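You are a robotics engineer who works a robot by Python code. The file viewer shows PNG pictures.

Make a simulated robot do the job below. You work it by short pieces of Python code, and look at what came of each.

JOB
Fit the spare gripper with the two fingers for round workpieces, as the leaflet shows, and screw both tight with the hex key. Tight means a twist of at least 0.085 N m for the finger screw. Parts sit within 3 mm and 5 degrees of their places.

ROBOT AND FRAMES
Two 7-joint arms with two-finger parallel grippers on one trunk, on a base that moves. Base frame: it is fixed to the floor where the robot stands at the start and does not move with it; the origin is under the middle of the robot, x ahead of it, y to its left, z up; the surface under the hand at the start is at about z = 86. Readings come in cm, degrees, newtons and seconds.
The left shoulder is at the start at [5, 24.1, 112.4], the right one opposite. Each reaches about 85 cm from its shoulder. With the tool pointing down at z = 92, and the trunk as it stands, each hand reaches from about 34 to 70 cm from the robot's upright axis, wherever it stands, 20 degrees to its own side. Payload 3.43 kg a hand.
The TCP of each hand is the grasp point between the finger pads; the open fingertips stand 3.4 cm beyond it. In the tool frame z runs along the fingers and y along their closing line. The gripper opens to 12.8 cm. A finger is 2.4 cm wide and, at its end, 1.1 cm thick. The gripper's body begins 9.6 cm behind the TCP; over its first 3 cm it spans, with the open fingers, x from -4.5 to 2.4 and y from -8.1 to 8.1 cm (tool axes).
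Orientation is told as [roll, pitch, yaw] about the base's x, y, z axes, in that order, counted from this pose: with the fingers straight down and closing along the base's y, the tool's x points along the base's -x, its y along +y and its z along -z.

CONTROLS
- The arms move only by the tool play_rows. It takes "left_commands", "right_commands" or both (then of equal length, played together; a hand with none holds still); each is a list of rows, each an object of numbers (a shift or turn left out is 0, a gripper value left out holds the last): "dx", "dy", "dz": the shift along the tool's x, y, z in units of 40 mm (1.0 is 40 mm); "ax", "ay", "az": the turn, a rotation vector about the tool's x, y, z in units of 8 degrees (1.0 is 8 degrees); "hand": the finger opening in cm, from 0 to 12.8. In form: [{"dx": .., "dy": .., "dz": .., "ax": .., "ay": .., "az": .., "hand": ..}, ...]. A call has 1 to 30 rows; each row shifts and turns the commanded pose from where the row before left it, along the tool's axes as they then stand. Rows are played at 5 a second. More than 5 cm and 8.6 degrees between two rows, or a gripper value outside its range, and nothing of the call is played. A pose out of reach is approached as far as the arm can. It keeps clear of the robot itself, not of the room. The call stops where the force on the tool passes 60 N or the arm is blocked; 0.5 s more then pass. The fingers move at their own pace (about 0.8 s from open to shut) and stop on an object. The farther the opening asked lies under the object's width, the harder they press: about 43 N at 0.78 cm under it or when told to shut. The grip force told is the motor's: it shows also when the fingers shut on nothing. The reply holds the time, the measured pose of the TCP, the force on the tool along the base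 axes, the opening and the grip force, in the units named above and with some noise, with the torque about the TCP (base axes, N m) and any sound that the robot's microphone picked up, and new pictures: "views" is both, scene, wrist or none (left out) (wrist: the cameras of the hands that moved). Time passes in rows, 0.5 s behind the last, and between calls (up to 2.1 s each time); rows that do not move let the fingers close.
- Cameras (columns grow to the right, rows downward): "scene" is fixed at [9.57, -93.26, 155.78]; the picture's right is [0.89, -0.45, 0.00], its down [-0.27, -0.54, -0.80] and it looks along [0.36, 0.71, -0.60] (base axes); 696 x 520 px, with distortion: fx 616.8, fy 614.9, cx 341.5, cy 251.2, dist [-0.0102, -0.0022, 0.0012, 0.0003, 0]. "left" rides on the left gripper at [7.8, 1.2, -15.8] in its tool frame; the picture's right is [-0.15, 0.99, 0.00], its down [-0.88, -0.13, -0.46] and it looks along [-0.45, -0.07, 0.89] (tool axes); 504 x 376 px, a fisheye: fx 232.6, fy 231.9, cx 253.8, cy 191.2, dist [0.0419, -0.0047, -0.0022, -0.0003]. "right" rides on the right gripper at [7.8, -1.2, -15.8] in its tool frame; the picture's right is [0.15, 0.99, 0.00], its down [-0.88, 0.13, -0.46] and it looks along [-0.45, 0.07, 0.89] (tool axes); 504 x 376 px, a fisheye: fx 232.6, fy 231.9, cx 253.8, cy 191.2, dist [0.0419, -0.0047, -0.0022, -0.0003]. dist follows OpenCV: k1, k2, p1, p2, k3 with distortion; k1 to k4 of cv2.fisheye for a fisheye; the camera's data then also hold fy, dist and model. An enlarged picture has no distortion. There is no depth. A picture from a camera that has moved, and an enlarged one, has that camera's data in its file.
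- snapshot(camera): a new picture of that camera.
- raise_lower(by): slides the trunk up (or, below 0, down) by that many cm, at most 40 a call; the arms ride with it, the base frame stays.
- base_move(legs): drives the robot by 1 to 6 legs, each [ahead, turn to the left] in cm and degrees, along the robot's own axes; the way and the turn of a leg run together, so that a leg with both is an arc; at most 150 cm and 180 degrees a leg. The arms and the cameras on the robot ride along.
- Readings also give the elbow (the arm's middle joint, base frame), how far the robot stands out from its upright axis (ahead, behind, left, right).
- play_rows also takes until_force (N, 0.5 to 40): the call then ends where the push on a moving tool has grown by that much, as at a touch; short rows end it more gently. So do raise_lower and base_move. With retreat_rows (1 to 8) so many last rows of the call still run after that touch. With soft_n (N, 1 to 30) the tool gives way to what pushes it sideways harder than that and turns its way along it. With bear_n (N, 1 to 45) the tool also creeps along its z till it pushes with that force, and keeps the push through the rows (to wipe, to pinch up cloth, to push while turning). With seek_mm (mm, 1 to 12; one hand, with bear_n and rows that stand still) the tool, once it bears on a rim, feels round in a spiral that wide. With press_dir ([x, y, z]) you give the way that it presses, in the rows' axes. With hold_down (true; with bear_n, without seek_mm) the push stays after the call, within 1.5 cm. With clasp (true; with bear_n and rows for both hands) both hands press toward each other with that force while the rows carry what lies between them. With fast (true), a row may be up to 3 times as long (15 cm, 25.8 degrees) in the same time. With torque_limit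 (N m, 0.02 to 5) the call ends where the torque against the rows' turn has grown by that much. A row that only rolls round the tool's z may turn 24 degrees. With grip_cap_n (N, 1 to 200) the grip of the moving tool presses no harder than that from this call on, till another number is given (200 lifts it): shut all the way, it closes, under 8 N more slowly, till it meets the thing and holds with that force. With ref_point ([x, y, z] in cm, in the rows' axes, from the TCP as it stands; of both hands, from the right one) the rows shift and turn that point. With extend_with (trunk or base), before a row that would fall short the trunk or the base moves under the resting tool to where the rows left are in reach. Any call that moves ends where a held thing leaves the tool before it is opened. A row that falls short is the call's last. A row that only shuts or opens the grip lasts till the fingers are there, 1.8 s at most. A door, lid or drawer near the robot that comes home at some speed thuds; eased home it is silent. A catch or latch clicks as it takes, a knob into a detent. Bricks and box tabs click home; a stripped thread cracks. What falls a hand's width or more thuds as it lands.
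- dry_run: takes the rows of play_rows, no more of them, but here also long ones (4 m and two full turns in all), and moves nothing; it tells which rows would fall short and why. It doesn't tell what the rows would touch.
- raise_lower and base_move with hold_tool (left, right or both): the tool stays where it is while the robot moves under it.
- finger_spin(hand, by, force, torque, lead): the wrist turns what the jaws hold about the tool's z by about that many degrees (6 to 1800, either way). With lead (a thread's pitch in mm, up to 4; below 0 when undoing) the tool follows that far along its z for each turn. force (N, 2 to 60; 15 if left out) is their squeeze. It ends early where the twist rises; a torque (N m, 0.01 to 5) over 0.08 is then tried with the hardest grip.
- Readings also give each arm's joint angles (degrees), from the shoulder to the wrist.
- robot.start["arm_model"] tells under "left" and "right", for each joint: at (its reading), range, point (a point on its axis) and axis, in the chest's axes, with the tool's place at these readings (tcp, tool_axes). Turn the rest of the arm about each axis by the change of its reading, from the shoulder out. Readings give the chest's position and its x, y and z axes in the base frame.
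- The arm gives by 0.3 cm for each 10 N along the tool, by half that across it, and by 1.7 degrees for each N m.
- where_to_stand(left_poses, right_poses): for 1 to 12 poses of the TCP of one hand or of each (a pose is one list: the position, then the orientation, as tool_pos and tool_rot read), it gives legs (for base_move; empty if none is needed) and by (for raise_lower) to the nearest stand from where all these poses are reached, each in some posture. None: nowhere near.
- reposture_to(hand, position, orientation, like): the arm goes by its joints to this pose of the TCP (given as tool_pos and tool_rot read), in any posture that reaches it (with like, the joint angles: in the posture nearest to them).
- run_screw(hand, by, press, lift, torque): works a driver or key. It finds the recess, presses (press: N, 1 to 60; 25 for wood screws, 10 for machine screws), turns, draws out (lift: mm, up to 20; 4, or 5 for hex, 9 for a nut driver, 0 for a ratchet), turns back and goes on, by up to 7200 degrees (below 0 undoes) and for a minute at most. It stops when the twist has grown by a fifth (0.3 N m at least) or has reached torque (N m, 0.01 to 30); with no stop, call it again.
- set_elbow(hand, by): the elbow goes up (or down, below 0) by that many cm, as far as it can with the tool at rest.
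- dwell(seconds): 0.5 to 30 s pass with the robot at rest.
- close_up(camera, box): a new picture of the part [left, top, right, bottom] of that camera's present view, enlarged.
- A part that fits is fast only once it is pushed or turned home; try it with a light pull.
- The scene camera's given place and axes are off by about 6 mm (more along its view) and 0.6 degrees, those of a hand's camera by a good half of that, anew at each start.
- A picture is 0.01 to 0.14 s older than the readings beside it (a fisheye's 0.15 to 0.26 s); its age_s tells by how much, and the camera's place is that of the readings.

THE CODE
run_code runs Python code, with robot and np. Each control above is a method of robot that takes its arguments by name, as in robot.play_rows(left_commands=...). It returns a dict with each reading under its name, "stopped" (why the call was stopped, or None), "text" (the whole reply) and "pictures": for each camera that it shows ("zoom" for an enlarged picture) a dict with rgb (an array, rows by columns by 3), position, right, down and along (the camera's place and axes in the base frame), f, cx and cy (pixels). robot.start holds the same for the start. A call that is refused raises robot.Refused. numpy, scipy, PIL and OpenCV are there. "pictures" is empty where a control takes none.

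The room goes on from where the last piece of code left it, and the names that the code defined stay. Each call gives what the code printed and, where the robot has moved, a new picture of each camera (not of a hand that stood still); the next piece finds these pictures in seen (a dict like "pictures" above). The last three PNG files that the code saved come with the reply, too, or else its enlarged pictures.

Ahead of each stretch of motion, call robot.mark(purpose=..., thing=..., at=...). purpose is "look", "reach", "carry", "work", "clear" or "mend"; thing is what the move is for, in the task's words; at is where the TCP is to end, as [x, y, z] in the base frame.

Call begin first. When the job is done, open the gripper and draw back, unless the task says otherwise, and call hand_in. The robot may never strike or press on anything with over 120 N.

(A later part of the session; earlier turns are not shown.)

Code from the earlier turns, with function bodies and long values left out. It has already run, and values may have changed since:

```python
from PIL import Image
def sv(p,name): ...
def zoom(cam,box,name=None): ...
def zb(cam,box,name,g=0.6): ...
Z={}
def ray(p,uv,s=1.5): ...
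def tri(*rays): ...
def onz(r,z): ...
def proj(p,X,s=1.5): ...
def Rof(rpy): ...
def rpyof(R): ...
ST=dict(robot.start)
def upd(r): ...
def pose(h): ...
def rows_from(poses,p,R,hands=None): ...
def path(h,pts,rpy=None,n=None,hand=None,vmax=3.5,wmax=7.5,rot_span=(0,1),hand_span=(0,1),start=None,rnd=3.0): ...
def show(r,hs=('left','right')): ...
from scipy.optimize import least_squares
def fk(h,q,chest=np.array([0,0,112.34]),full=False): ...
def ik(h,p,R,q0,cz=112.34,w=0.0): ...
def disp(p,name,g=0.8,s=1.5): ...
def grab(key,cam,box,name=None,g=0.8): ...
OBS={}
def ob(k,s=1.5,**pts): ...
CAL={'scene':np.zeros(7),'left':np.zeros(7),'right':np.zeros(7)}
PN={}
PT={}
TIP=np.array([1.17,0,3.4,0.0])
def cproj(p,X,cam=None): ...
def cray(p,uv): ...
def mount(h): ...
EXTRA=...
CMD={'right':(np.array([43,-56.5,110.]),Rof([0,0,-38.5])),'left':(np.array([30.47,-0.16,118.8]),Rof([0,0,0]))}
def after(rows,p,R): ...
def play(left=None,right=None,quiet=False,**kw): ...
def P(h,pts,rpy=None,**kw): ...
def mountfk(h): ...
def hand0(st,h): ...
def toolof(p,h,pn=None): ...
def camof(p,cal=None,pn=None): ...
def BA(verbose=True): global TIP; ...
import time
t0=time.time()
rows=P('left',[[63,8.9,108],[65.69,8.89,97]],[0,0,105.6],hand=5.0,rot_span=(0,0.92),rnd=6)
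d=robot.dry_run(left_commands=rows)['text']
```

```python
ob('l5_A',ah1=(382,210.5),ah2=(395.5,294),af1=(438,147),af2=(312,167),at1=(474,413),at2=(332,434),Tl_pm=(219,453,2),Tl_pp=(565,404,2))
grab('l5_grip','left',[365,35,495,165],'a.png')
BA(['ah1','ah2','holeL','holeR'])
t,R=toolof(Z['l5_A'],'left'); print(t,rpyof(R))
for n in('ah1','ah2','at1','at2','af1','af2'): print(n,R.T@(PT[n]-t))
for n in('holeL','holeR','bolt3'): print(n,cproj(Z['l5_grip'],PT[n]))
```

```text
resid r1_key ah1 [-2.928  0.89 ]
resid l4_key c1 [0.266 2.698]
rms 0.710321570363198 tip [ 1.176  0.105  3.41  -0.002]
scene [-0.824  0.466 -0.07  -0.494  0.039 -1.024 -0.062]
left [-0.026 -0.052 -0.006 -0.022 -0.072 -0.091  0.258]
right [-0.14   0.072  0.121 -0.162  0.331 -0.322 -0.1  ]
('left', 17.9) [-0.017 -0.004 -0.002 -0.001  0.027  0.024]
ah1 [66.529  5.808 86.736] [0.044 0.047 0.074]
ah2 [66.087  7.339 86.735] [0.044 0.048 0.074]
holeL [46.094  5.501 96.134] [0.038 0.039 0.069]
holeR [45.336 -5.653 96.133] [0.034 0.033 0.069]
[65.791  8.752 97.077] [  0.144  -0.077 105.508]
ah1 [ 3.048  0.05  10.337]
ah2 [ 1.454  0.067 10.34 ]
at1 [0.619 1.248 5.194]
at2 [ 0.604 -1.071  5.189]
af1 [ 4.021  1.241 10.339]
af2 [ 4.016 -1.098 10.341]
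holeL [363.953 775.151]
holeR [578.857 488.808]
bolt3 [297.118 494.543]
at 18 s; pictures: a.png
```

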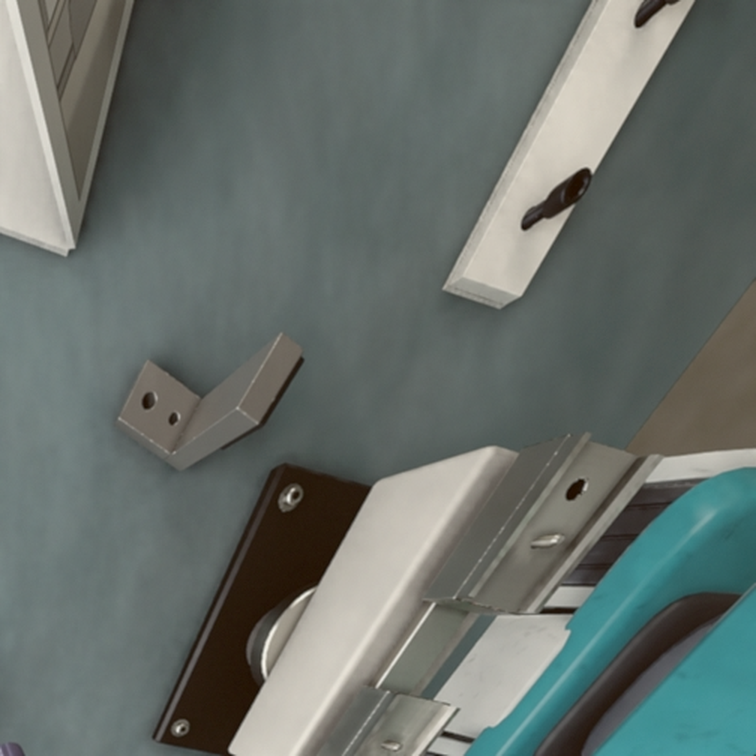

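```python
ob('l5_grip',holeR=(576,489),bolt3=(295,494),g1h1=(149,400),g1h2=(174,418),scr1=(578,186),c1=(520,297,2))
p0,Rc=CMD['left']
tg=p0+Rc@np.array([-0.05,0.07,0])+[0,0,-5.5]
r=play(left=P('left',[tg],n=5)+[{'hand':0.0}],grip_cap_n=35)
grab('l6_A','left',[195,90,305,200],'a.png')
BA(['holeL','holeR','pinL','pinR','scr1','scr2','bh1'])
```

```text
t 20.7 stopped: None
left tool_pos=[65.41, 8.91, 91.43] tool_rot=[0.2, -0.1, 105.5] contact_force=[0.6, -0.8, 0.0] wrist_torque=[-0.03, 0.0, 0.02] width=2.34 grasp_force=34.4 joint angles=[104.3, 9.2, -114.6, 56.0, -65.4, 80.5, -32.8] elbow=[42.28, 27.23, 119.36]
chest [7.0, 0.05, 112.4] []
left cmd [65.609  8.919 91.5  ] [  0.    0.  105.6] fk [65.456  8.965 91.382] [  0.246  -0.071 105.608]
EXTRA ["left joints allow a turn about the tool's z of: [140.0, -210.0]"]
resid r1_key ah1 [-2.841  0.889]
resid l4_key c1 [-0.79   2.744]
rms 0.7182895012411442 tip [ 1.176  0.109  3.411 -0.003]
scene [-0.823  0.461 -0.071 -0.487  0.046 -1.022 -0.063]
left [-0.003 -0.041  0.003 -0.026 -0.06  -0.128  0.324]
right [-0.138  0.066  0.123 -0.159  0.333 -0.33  -0.096]
holeL [46.093  5.503 96.129] [0.037 0.039 0.067]
holeR [45.336 -5.655 96.128] [0.032 0.032 0.067]
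pinL [46.008  3.919 96.612] [0.04  0.04  0.074]
pinR [45.46  -4.057 96.595] [0.036 0.036 0.071]
scr1 [ 43.555 -17.443  88.142] [0.034 0.032 0.07 ]
scr2 [ 43.211 -22.459  88.151] [0.035 0.036 0.071]
bh1 [ 43.855 -57.58   86.731] [0.037 0.033 0.07 ]
at 21 s; pictures: scene, left, a.png
```

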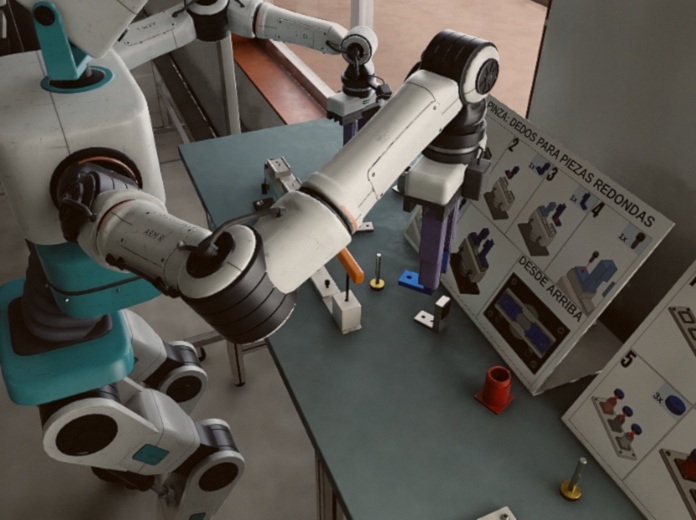

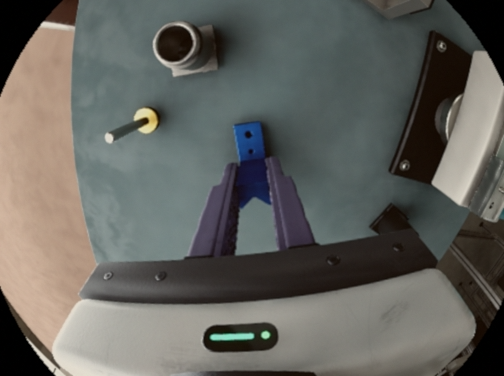

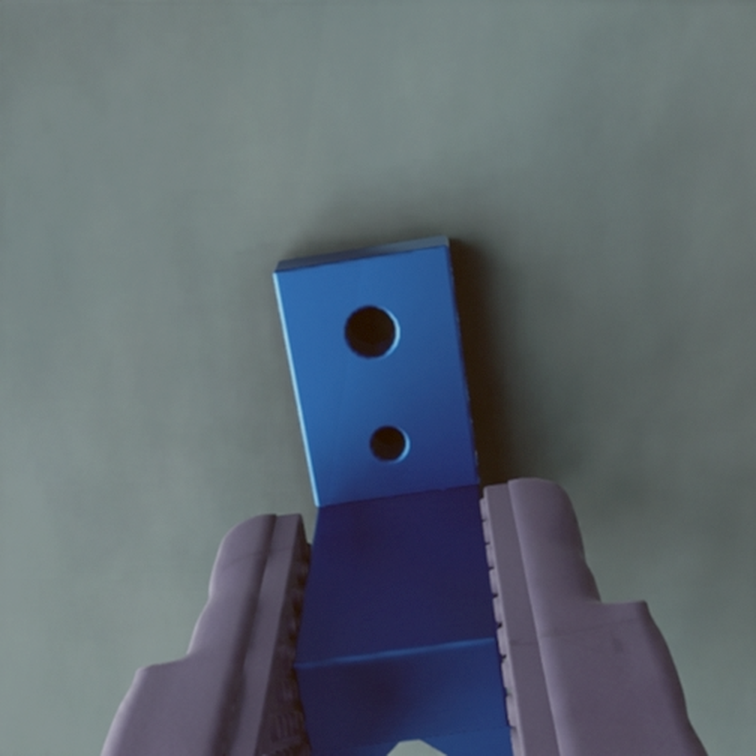

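```python
ob('l6_A',Hl_h1=(372,332),Hl_f1=(446,247),Hl_f2=(275,272))
rr=P('right',[[45.9,1.0,109],[45.91,2.35,102.8]],[0,0,-93.9],rot_span=(0,0.8),rnd=5)
ll=P('left',[[65.6,8.9,98],[65,16,106]],[0,0,100],n=9,rot_span=(0.3,1))
ll=ll+[{}]*(len(rr)-len(ll))
ll=[w if w else {'dx':0.0} for w in ll]
d=robot.dry_run(left_commands=ll,right_commands=rr)['text']; print(len(rr),d)
if 'every row' in d:
    robot.mark(purpose='carry',thing='finger for round workpieces (first)',at=[45.91,2.35,101.7])
    r=play(left=ll,right=rr)
    grab('r7','right',[205,75,315,185],'a.png',0.7)
    grab('s7','scene',[225,130,341,217],'b.png',0.7)
```

```text
21 every row is in reach
t 25.2 stopped: None
left tool_pos=[64.91, 15.78, 106.11] tool_rot=[0.2, -0.1, 100.1] contact_force=[0.5, 0.1, -0.8] wrist_torque=[-0.02, -0.01, -0.01] width=2.34 grasp_force=33.7 joint angles=[116.7, 16.2, -109.8, 53.0, -62.5, 96.7, -46.0] elbow=[39.43, 31.14, 125.17]
right tool_pos=[46.0, 2.29, 102.73] tool_rot=[0.2, 0.1, -93.8] contact_force=[0.7, -0.1, -1.3] wrist_torque=[0.02, 0.02, 0.0] width=2.33 grasp_force=33.8 joint angles=[129.2, 6.4, -109.3, 92.0, -50.6, 77.8, -11.8] elbow=[36.31, -25.65, 131.43]
chest [7.09, 0.08, 112.38] []
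left cmd [ 65.  16. 106.] [  0.   0. 100.] fk [ 64.893  15.93  106.055] [  0.326  -0.04  100.113]
right cmd [ 45.91   2.35 102.8 ] [  0.    0.  -93.9] fk [ 45.938   2.431 102.766] [  0.05   -0.024 -93.82 ]
EXTRA ["left joints allow a turn about the tool's z of: [130.0, -230.0]", "right joints allow a turn about the tool's z of: [180.0, -170.0]"]
at 25 s; pictures: scene, right, left, a.png, b.png
```

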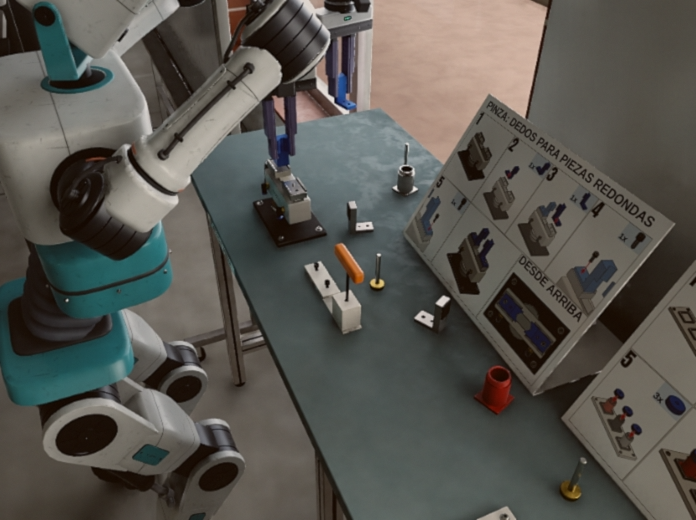

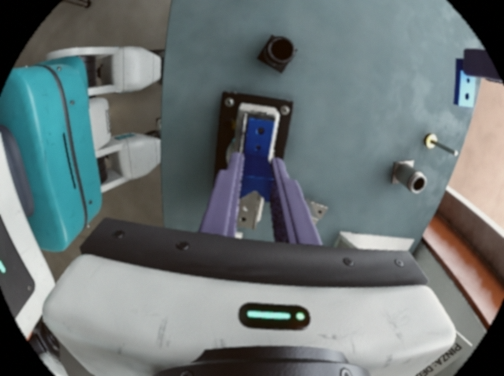

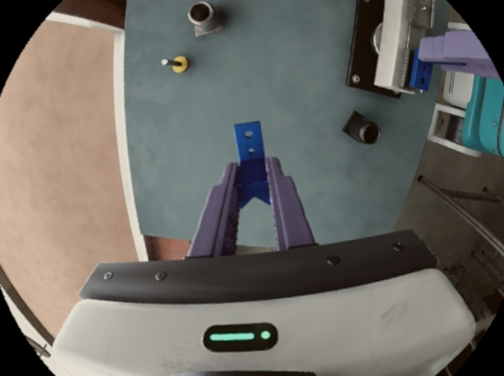

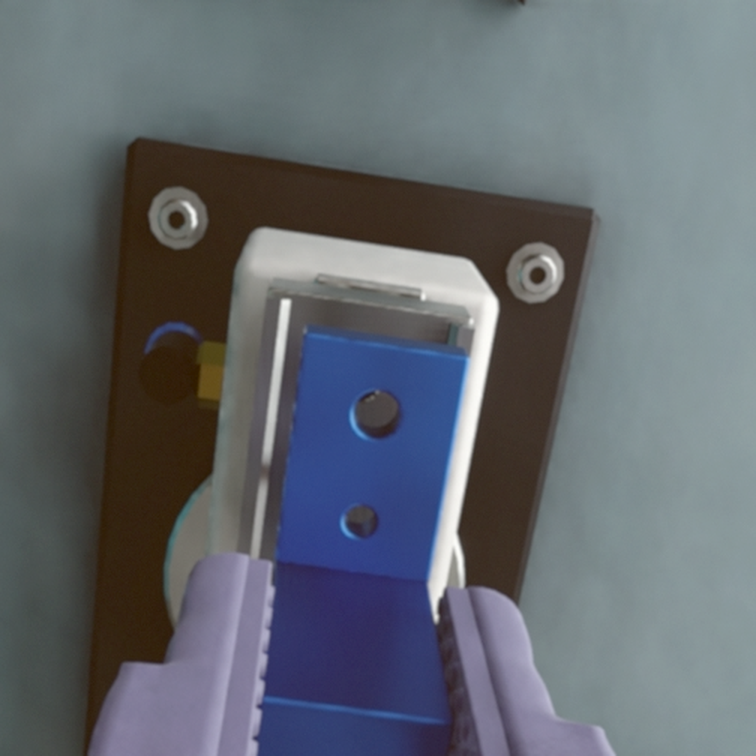

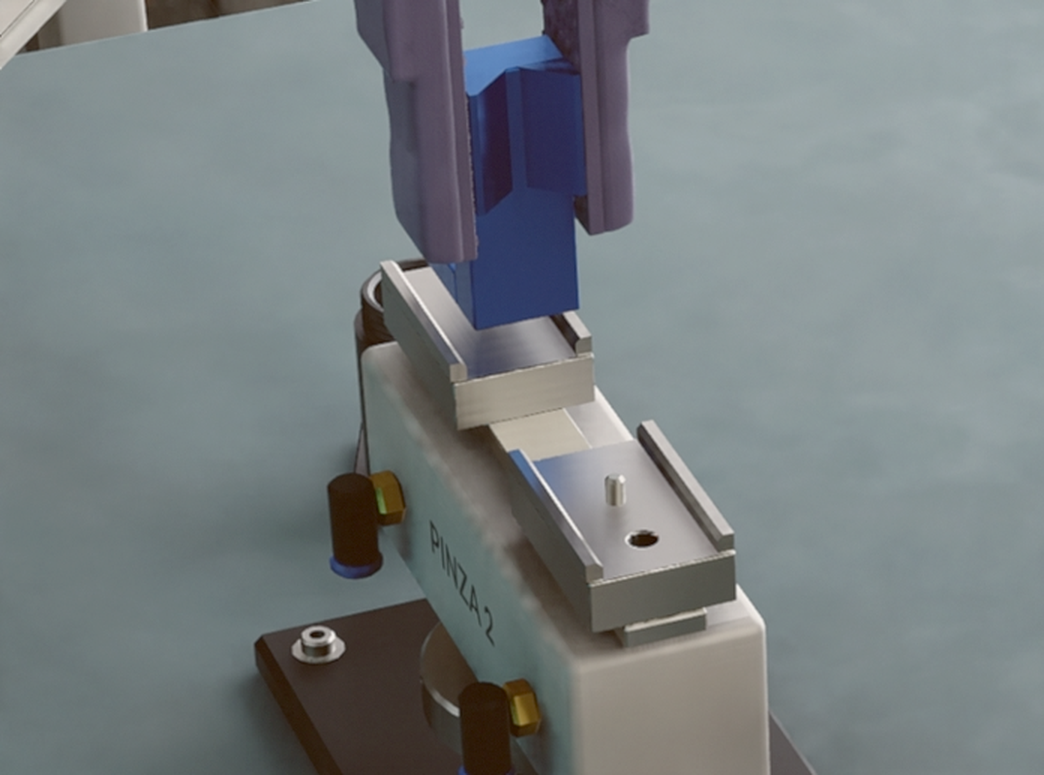

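```python
grab('l7','left',[345,10,445,110],'a.png',0.7)
grab('r7b','right',[205,160,305,260],'b.png',0.7)
grab('s7b','scene',[290,50,406,137],'c.png',0.7)
grab('r7c','right',[420,40,504,124])
```

```text
at 25 s; pictures: a.png, b.png, c.png
```

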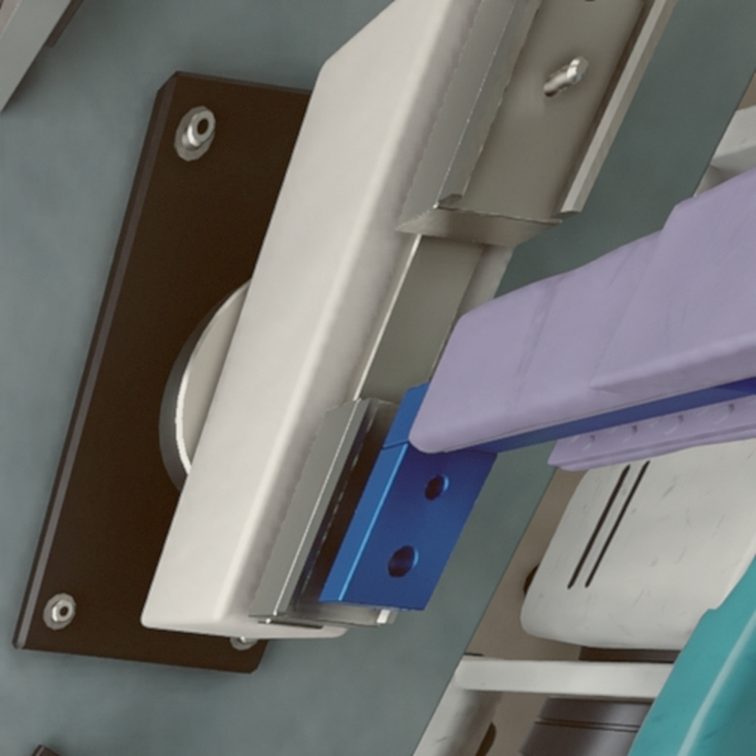

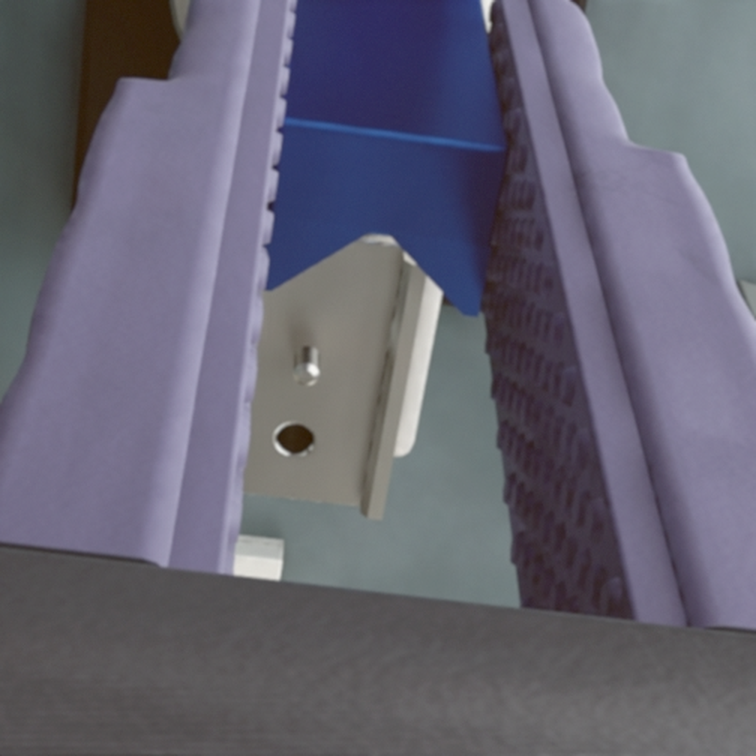

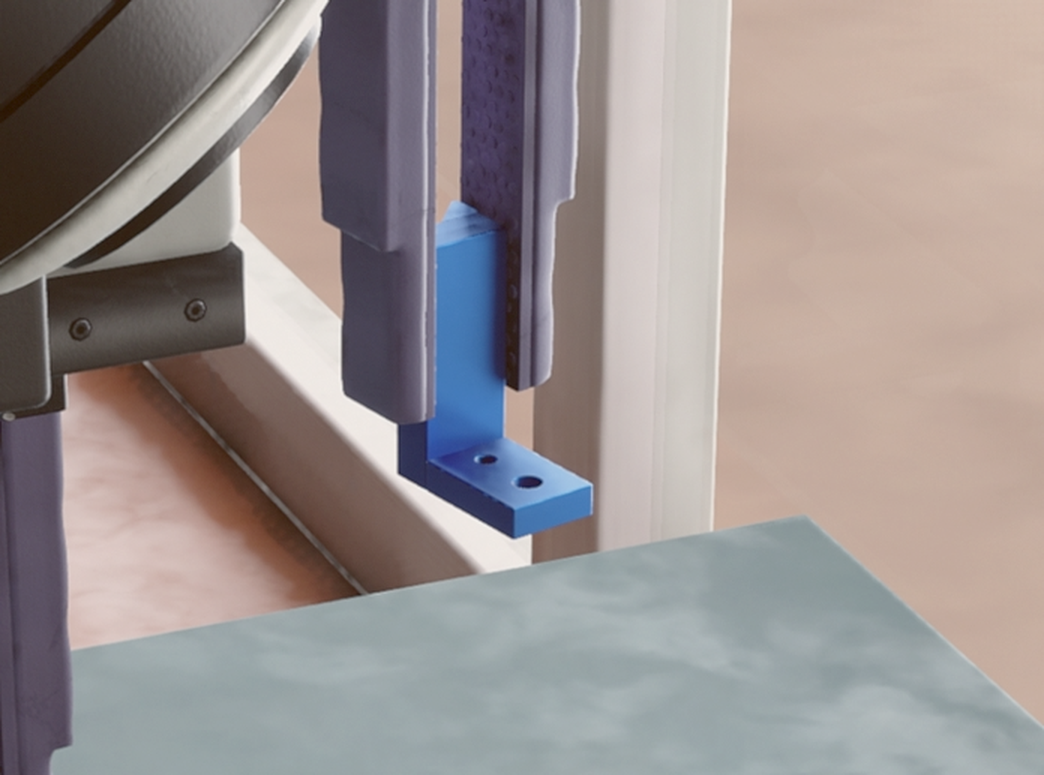

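```python
ob('r7',Hr_h1=(376,413.5),Hr_h2=(359.5,521),bolt1=(176,219),bolt4=(537.5,274.5),Hr_f1=(469,357),Hr_f2=(305,332))
ob('r4_blue',Hr_h2=(359,418.5))
ob('s3_blue',Hr_h2=(467.5,533))
ob('r7b',holeR=(294.5,439),pinR=(305.5,373))
ob('l7',bolt3=(203,126.5),bolt4=(63.5,610),pinR=(578,69),Hr_h1=(403,561),Hr_h2=(437,486.5),Hr_f1=(337,602),Hr_f2=(424,610))
ob('s7',holeR=(642,538.5),bolt1=(317,635),pinR=(615,479))
ob('s7b',Hl_h1=(528,482),Hl_h2=(486,459.5),Hl_f1=(515,509),Hl_f2=(592,485))
ob('l6_A',Hl_h2=(389.5,444))
BA(['holeL','holeR','pinL','pinR','Hr_h1','Hr_h2','Hr_f1','Hr_f2','Hl_h1','Hl_h2','Hl_f1','Hl_f2','bh1'])
t,R=toolof(Z['r7'],'right'); print(t,rpyof(R))
u=PT['holeL']-PT['holeR']; print(np.linalg.norm(u),np.degrees(np.arctan2(u[1],u[0]))); u/=np.linalg.norm(u)
print('h1',t+R@PT['Hr_h1']-PT['holeL'],'h2',t+R@PT['Hr_h2']-(PT['holeL']-1.6*u))
for y in(-1.19,1.19): print(cproj(Z['s7'],t+R@np.array([-0.48,y,5.57])))
```

```text
resid r1_key ah1 [-3.327  0.936]
resid l4_key c1 [-0.753  2.794]
rms 0.7156532031502753 tip [ 1.172  0.095  3.409 -0.005]
scene [-0.84   0.412 -0.098 -0.428  0.031 -1.02  -0.089]
left [ 0.04  -0.035 -0.052 -0.028 -0.049 -0.02   0.135]
right [-0.102  0.142  0.105 -0.188  0.347 -0.265 -0.161]
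('left', 25.2) [-0.005 -0.058 -0.001  0.12   0.007 -0.064]
('right', 25.2) [-0.006 -0.04  -0.003  0.015 -0.062  0.078]
holeL [46.046  5.529 96.098] [0.033 0.033 0.066]
holeR [45.302 -5.629 96.096] [0.027 0.027 0.065]
pinL [45.959  3.939 96.592] [0.036 0.035 0.073]
pinR [45.407 -4.04  96.597] [0.027 0.028 0.065]
Hr_h1 [ 3.147 -0.036  4.759] [0.022 0.015 0.064]
Hr_h2 [ 1.545 -0.031  4.74 ] [0.024 0.015 0.066]
Hr_f1 [4.12  1.177 4.835] [0.022 0.016 0.064]
Hr_f2 [ 4.119 -1.198  4.779] [0.022 0.015 0.064]
Hl_h1 [3.187 0.01  4.677] [0.032 0.019 0.096]
Hl_h2 [1.57  0.009 4.699] [0.035 0.019 0.097]
Hl_f1 [4.166 1.167 4.682] [0.029 0.019 0.093]
Hl_f2 [ 4.17  -1.161  4.707] [0.03  0.021 0.096]
bh1 [ 43.87  -57.571  86.701] [0.036 0.033 0.069]
[ 46.022   2.297 102.821] [  0.163   0.034 -93.813]
11.18255868886055 86.18812305193974
h1 [ 0.164 -0.087  1.966] h2 [ 0.168 -0.09   1.984]
[475.946 328.107]
[581.386 306.009]
at 25 s; pictures: none, as the robot has not moved
```

```python
def D(h,d,n=2,rpy=None,**kw): return P(h,[CMD[h][0]+np.array(d)],rpy,n=n,**kw)
r=play(right=D('right',[-0.16,0.09,-0.5]))
grab('r8','right',[205,75,315,185],'a.png',0.7)
grab('s8','scene',[225,130,341,217],'b.png',0.7)
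grab('l8','left',[345,10,445,110],'c.png',0.7)
grab('r8b','right',[205,160,305,260])
import cv2
def gray(p): return cv2.cvtColor(p['rgb'],cv2.COLOR_RGB2GRAY).astype(np.float32)
def track(k0,k1,uv,half=14,srch=25,guess=None):
    a,b=gray(Z[k0]),gray(Z[k1]); c=(np.array(uv[:2])+.5)/1.5-.5
    g=c if guess is None else (np.array(guess)+.5)/1.5-.5
    T=cv2.getRectSubPix(a,(2*half+1,)*2,tuple(map(float,c))); W=cv2.getRectSubPix(b,(2*(half+srch)+1,)*2,tuple(map(float,g)))
    m=cv2.matchTemplate(W,T,cv2.TM_CCOEFF_NORMED); _,mx,_,(x,y)=cv2.minMaxLoc(m)
    x=int(np.clip(x,1,2*srch-1));y=int(np.clip(y,1,2*srch-1))
    dx=.5*(m[y,x-1]-m[y,x+1])/(m[y,x-1]-2*m[y,x]+m[y,x+1]); dy=.5*(m[y-1,x]-m[y+1,x])/(m[y-1,x]-2*m[y,x]+m[y+1,x])
    return (g+[x+dx-srch,y+dy-srch]+.5)*1.5-.5,mx
def carry(k0,k1,names=None,**kw):
    for (k,n),uv in list(OBS.items()):
        if k==k0 and (names is None or n in names):
            w,sc=track(k0,k1,uv,**kw); print(k1,n,w.round(1),round(sc,2))
            if sc>0.75: OBS[(k1,n)]=(w[0],w[1],uv[2])
carry('r7','r8',['bolt1','bolt4']);carry('r7b','r8b');carry('l7','l8',['bolt3','bolt4','pinR','Hr_h1','Hr_h2'])
BA(['holeL'])
t,R=toolof(Z['r8'],'right'); print(t,rpyof(R))
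print('h1',t+R@PT['Hr_h1']-PT['holeL'],'h2',t+R@PT['Hr_h2']-(PT['holeL']-1.6*u))
for y in(-1.17,1.17): print(cproj(Z['s8'],t+R@np.array([-0.48,y,5.57])))
```

```text
t 26.1 stopped: None
right tool_pos=[45.92, 2.41, 102.25] tool_rot=[0.2, 0.1, -93.8] contact_force=[-0.1, 0.4, 1.3] wrist_torque=[0.03, -0.02, -0.03] width=2.33 grasp_force=33.2 joint angles=[128.9, 6.4, -109.5, 92.4, -50.9, 77.2, -11.5] elbow=[36.56, -25.68, 131.22]
chest [7.09, 0.08, 112.39] []
right cmd [ 45.75   2.44 102.3 ] [  0.    0.  -93.9] fk [ 45.909   2.472 102.381] [  0.03    0.095 -93.878]
EXTRA ["right joints allow a turn about the tool's z of: [180.0, -170.0]"]
r8 bolt1 [177.2 226.4] 0.99
r8 bolt4 [544.1 282.3] 0.98
r8b holeR [296.6 463.5] 0.97
r8b pinR [308.5 397.1] 0.98
l8 bolt3 [202.7 126.5] 0.99
l8 bolt4 [ 63.2 610.1] 0.99
l8 pinR [577.6  68.8] 0.98
l8 Hr_h1 [382.1 568.3] 0.96
l8 Hr_h2 [414.4 496.1] 0.98
resid r1_key ah1 [-3.402  0.94 ]
resid l4_key c1 [-0.748  2.766]
rms 0.7073556512919615 tip [ 1.172  0.093  3.408 -0.009]
scene [-0.835  0.394 -0.115 -0.405  0.033 -1.025 -0.096]
left [ 0.015 -0.033 -0.09  -0.029 -0.056  0.004  0.083]
right [-0.12   0.145  0.095 -0.189  0.345 -0.254 -0.19 ]
('left', 26.1) [ 0.041 -0.069  0.043  0.05   0.008 -0.035]
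('right', 26.1) [-0.049  0.011 -0.013  0.01  -0.054 -0.033]
holeL [46.026  5.534 96.107] [0.03  0.031 0.065]
[ 45.957   2.393 102.269] [  0.105   0.048 -93.852]
h1 [ 0.118 -0.003  1.392] h2 [ 0.122 -0.006  1.408]
[474.378 349.331]
[577.755 327.702]
at 26 s; pictures: scene, right, a.png, b.png, c.png
```

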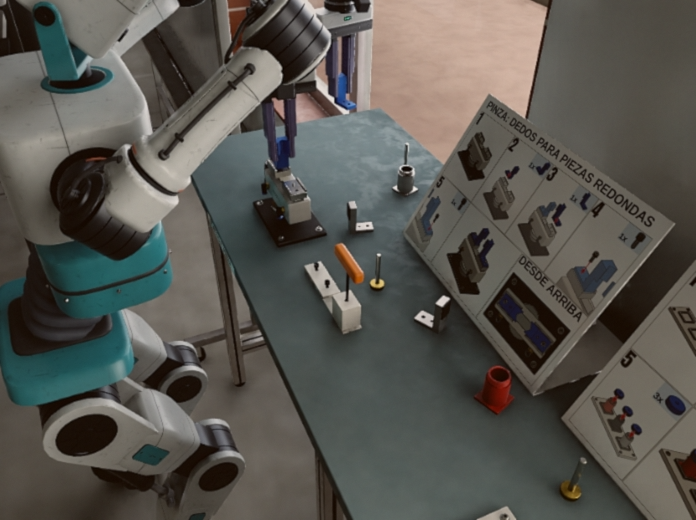

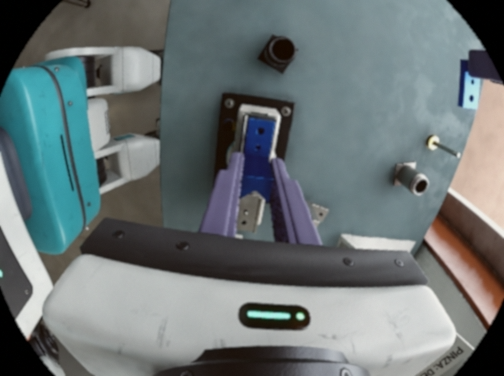

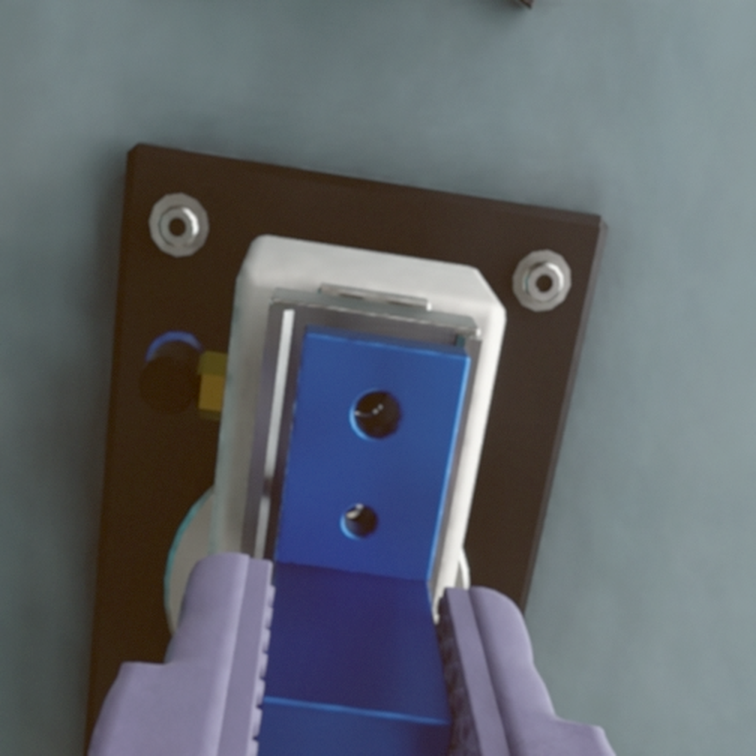

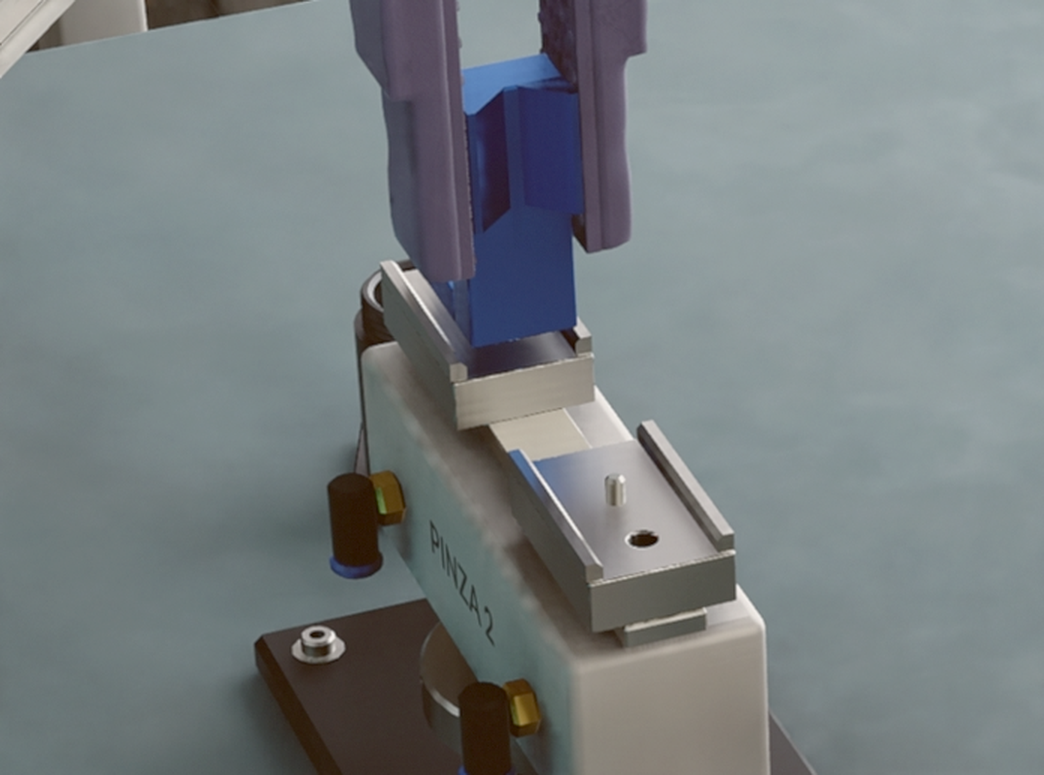

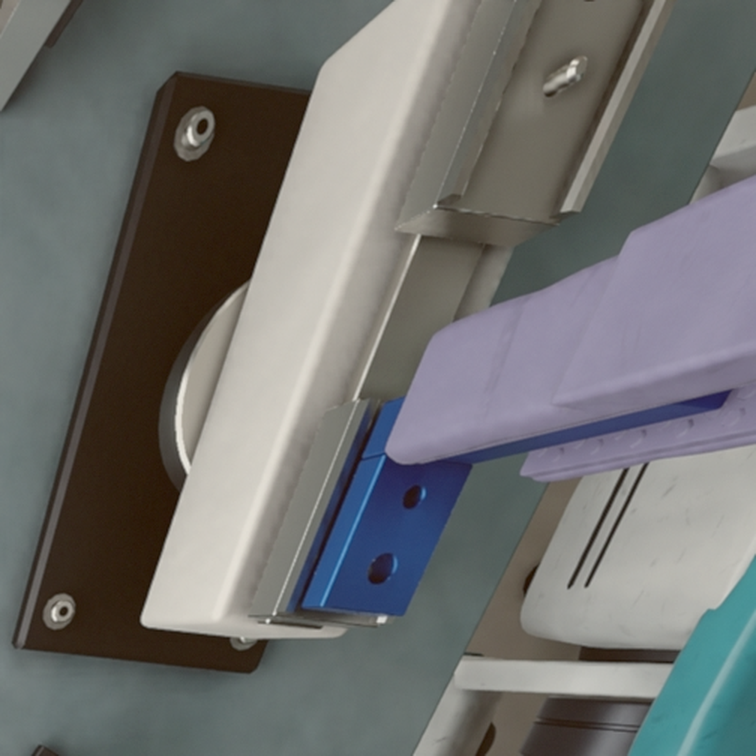

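```python
def steps(h,ds,hands=None):
    p0,R=CMD[h]; ps=[];p=p0.copy()
    for d in ds: p=p+np.array(d,float); ps.append((p.copy(),R))
    return rows_from(ps,p0,R,hands)
r=play(right=steps('right',[[-0.12,0,-0.04],[0,0,-0.08]]+[[0,0,-0.14]]*5+[[0,0,0]]*2),until_force=8)
grab('r9','right',[205,75,315,185],'a.png',0.7)
grab('s9','scene',[225,130,341,217],'b.png',0.7)
grab('l9','left',[345,10,445,110],'c.png',0.7)
```

```text
t 28.0 stopped: None
right tool_pos=[45.81, 2.5, 101.71] tool_rot=[0.2, 0.2, -93.9] contact_force=[1.9, -1.6, 3.8] wrist_torque=[0.01, -0.02, -0.01] width=2.33 grasp_force=33.1 joint angles=[128.6, 6.4, -109.7, 93.5, -51.5, 76.3, -10.7] elbow=[36.87, -25.61, 131.14]
chest [7.08, 0.06, 112.39] []
right cmd [ 45.63   2.44 101.48] [  0.    0.  -93.9] fk [ 45.64    2.486 101.759] [  0.14    0.05  -93.831]
EXTRA ['left_mean force: [0.09, -0.11, -0.82]', 'right_mean force: [1.67, -1.48, 4.4]', "right joints allow a turn about the tool's z of: [180.0, -170.0]"]
at 28 s; pictures: scene, right, a.png, b.png, c.png
```

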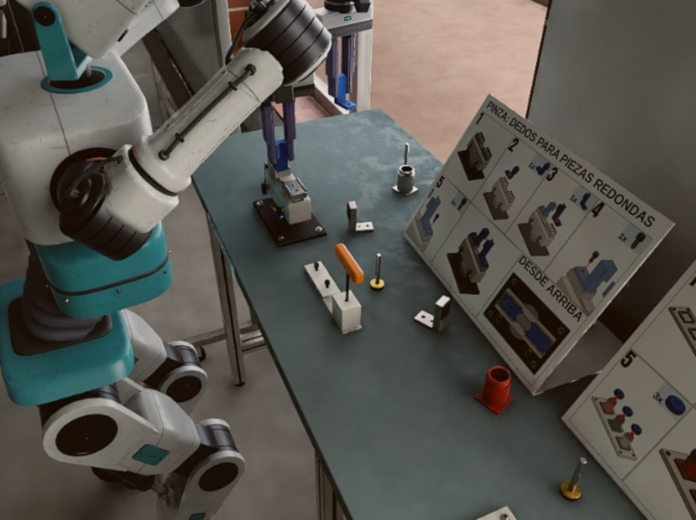

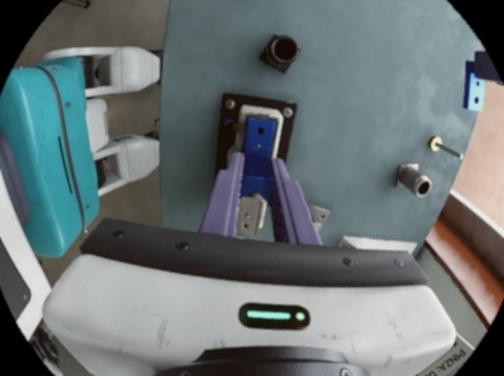

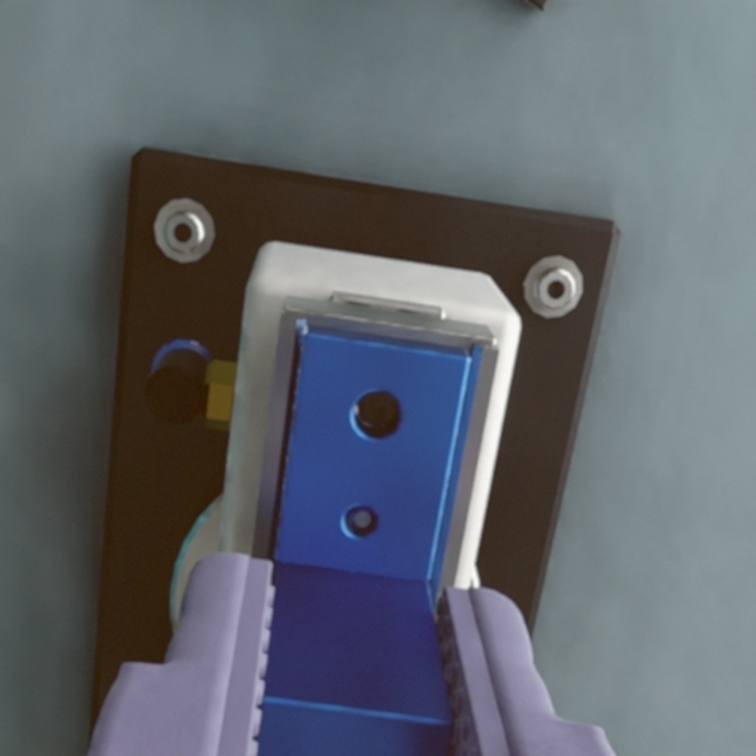

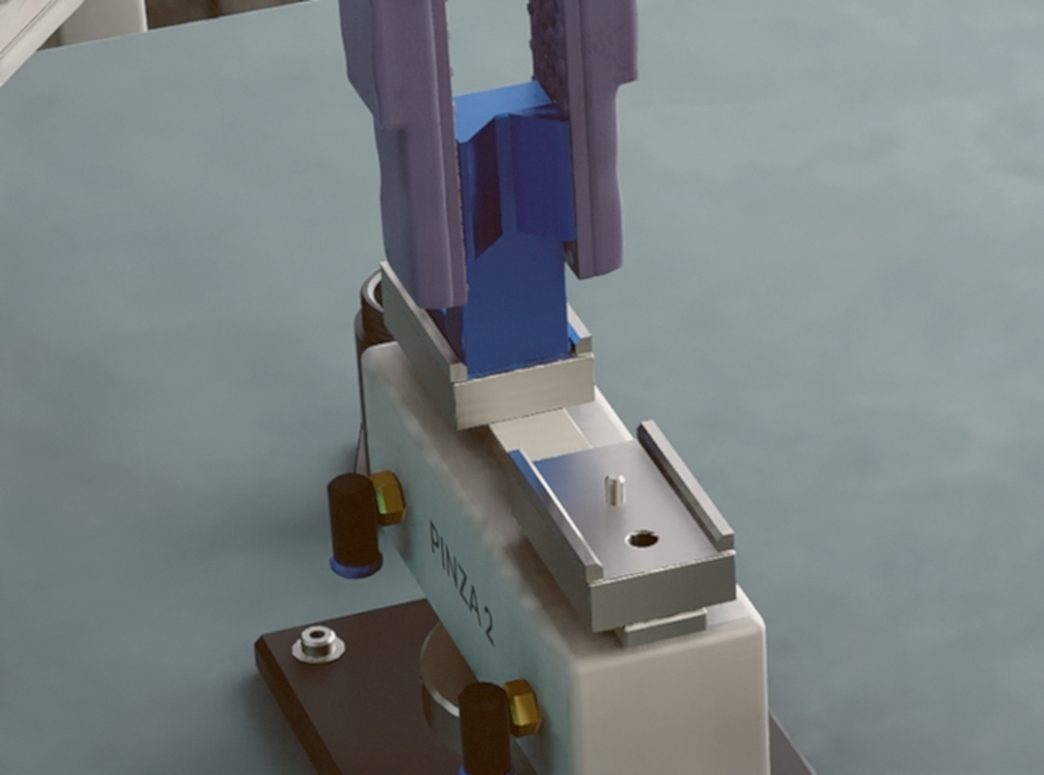

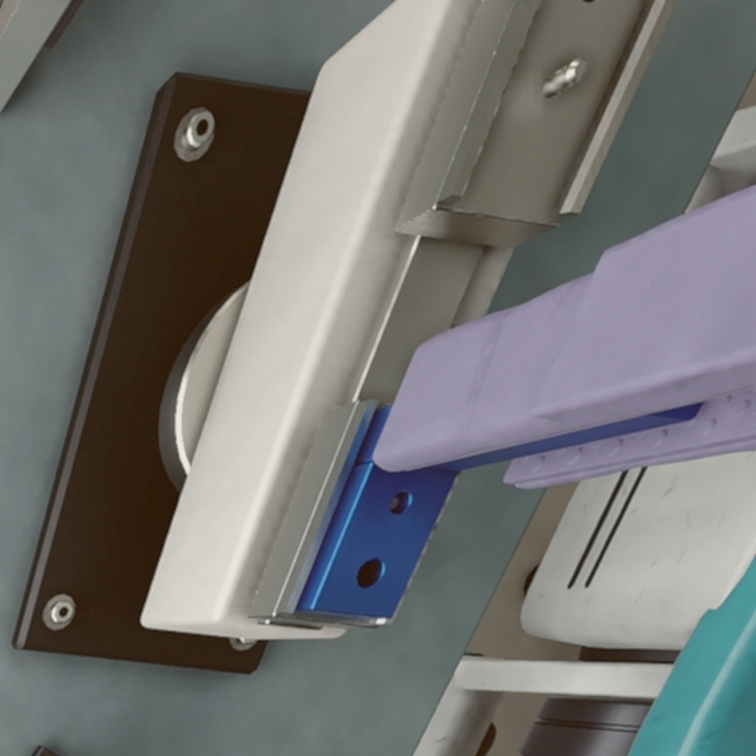

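```python
carry('r7','r9',['bolt1','bolt4','Hr_h1']);carry('l8','l9',['bolt3','bolt4','pinR','Hr_h1'])
grab('r9b','right',[205,160,305,260]); carry('r8b','r9b')
BA(['holeL','holeR','scr1','scr2','Hl_h1','Hl_h2'])
t,R=toolof(Z['r9'],'right'); print(t,rpyof(R))
print('h1',t+R@PT['Hr_h1']-PT['holeL'],'h2',t+R@PT['Hr_h2']-(PT['holeL']-1.6*u))
grab('s9k','scene',[275,240,391,327],'a.png',0.6)
p=Z['s9k']
a=Image.open('a.png').crop((280,130,580,480)).resize((900,1050),Image.BICUBIC); a.save('b.png')
```

```text
r9 Hr_h1 [376.  413.8] 0.75
r9 bolt1 [183.  232.2] 0.97
r9 bolt4 [556.  288.4] 0.96
l9 bolt3 [202.6 127.5] 0.99
l9 bolt4 [ 63.2 610.6] 0.99
l9 pinR [576.9  69.7] 0.97
l9 Hr_h1 [370.2 572.4] 0.95
r9b holeR [307.2 487.7] 0.99
r9b pinR [320.1 420.9] 0.98
resid r1_key ah1 [-3.488  0.942]
resid l4_key c1 [-0.75   2.746]
rms 0.6982374204981128 tip [ 1.172  0.091  3.407 -0.013]
scene [-0.831  0.385 -0.124 -0.389  0.038 -1.03  -0.093]
left [ 0.002 -0.031 -0.112 -0.03  -0.056  0.017  0.064]
right [-0.128  0.148  0.095 -0.19   0.347 -0.238 -0.22 ]
('left', 28.0) [ 0.023 -0.048  0.031  0.041  0.011 -0.019]
('right', 28.0) [-0.041  0.005 -0.022 -0.008 -0.064 -0.032]
holeL [46.02   5.539 96.11 ] [0.028 0.029 0.064]
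holeR [45.285 -5.622 96.108] [0.021 0.023 0.063]
scr1 [ 43.522 -17.414  88.114] [0.027 0.029 0.066]
scr2 [ 43.182 -22.435  88.124] [0.03  0.034 0.068]
Hl_h1 [3.172 0.002 4.692] [0.029 0.019 0.088]
Hl_h2 [1.555 0.002 4.714] [0.032 0.019 0.09 ]
[ 45.762   2.435 101.698] [  0.167   0.09  -93.887]
h1 [-0.062  0.031  0.809] h2 [-0.061  0.026  0.828]
at 28 s; pictures: a.png, b.png
```

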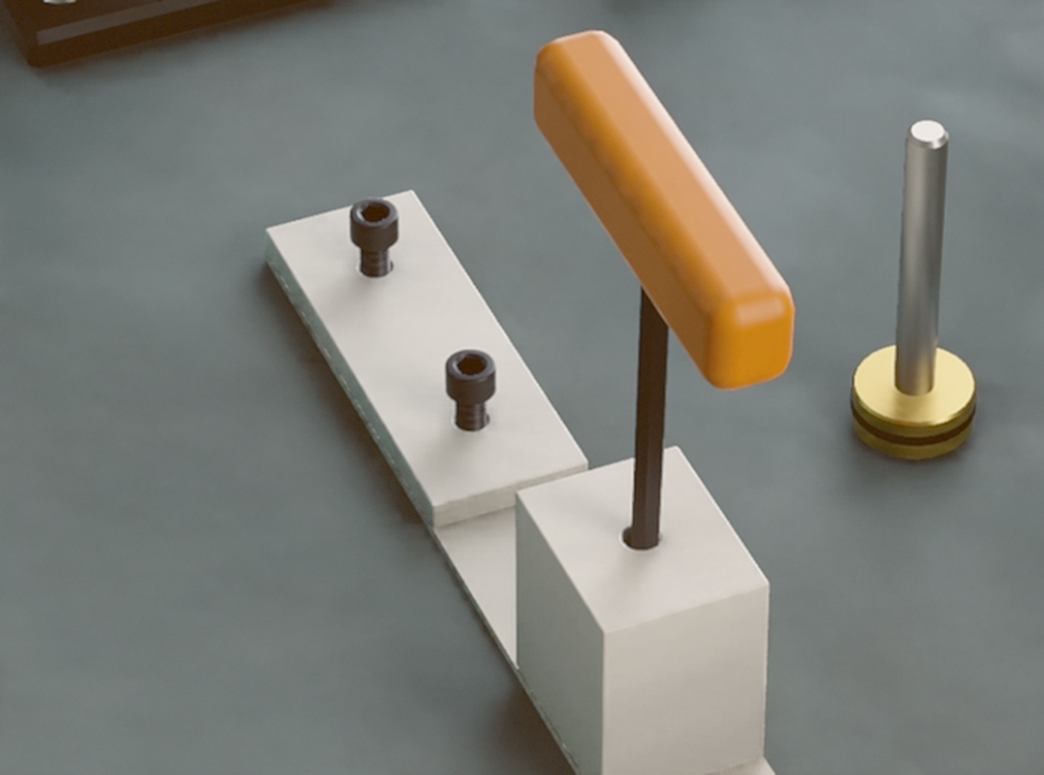

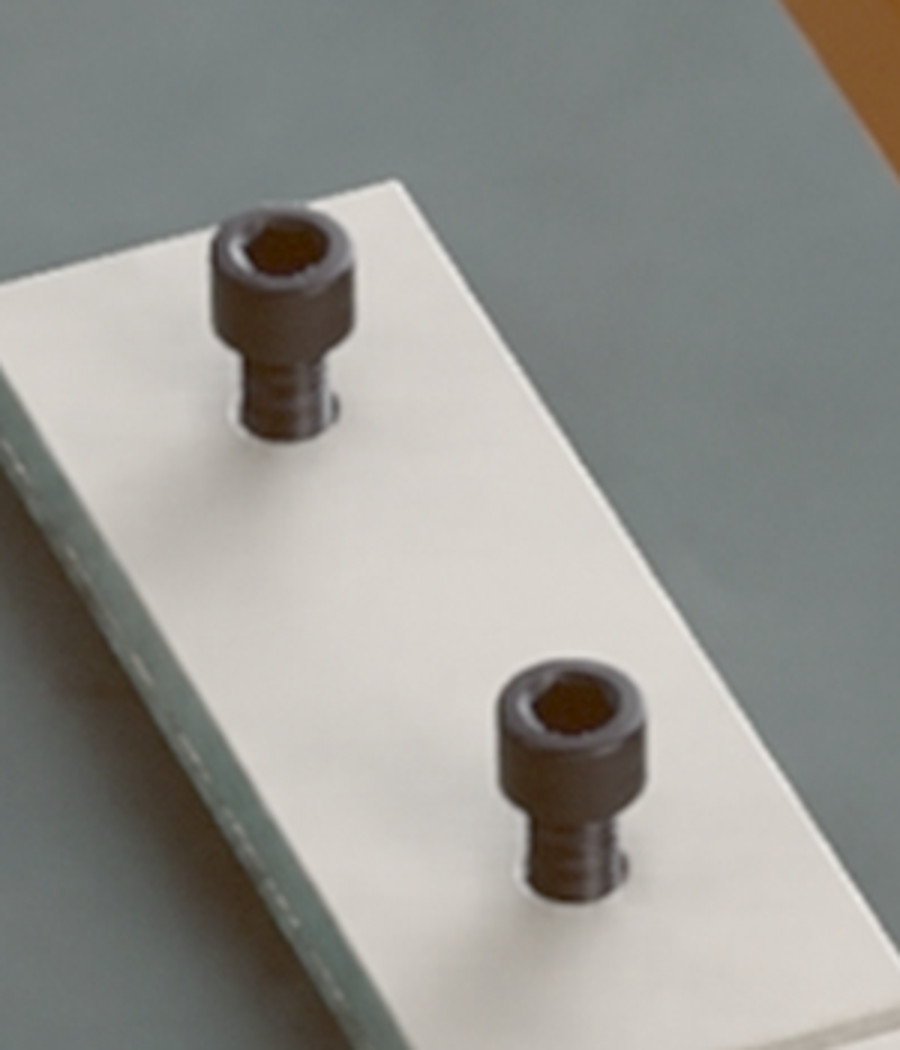

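```python
o,d=cray(Z['s9k'],(656,163)); print('handle top',o+d*(-30.5-o[1])/d[1])
robot.mark(purpose='clear',thing='finger for round workpieces (first)',at=[47,-29,109])
rel=steps('right',[[0.12,-0.02,0.15],[0,0,0]],[None,4.2])
st=after(rel,*CMD['right'])
rr=path('right',[[45.75,2.42,109],[47,-29,109]],[0,0,-93.9],start=st,rnd=2.5)
print(robot.dry_run(right_commands=rel+rr)['text'])
r=play(right=rel+rr)
grab('s10','scene',[225,130,341,217],'a.png',0.7)
grab('l10','left',[345,10,445,110],'b.png',0.7)
grab('r10','right',[190,30,330,170],'c.png',0.7)
```

```text
handle top [ 42.805 -30.5    98.901]
every row is in reach
t 32.2 stopped: None
right tool_pos=[47.0, -28.95, 108.95] tool_rot=[0.2, 0.3, -93.9] contact_force=[-0.8, -0.3, -0.2] wrist_torque=[0.03, 0.01, 0.01] width=4.22 grasp_force=0.1 joint angles=[140.1, 55.5, -116.0, 104.3, -60.1, 99.6, -41.1] elbow=[25.12, -48.84, 126.53]
chest [6.89, -0.03, 112.46] []
right cmd [ 47. -29. 109.] [  0.    0.  -93.9] fk [ 46.979 -28.972 109.012] [  0.195   0.137 -93.895]
EXTRA ["right joints allow a turn about the tool's z of: [220.0, -130.0]"]
at 32 s; pictures: scene, right, a.png, b.png, c.png
```

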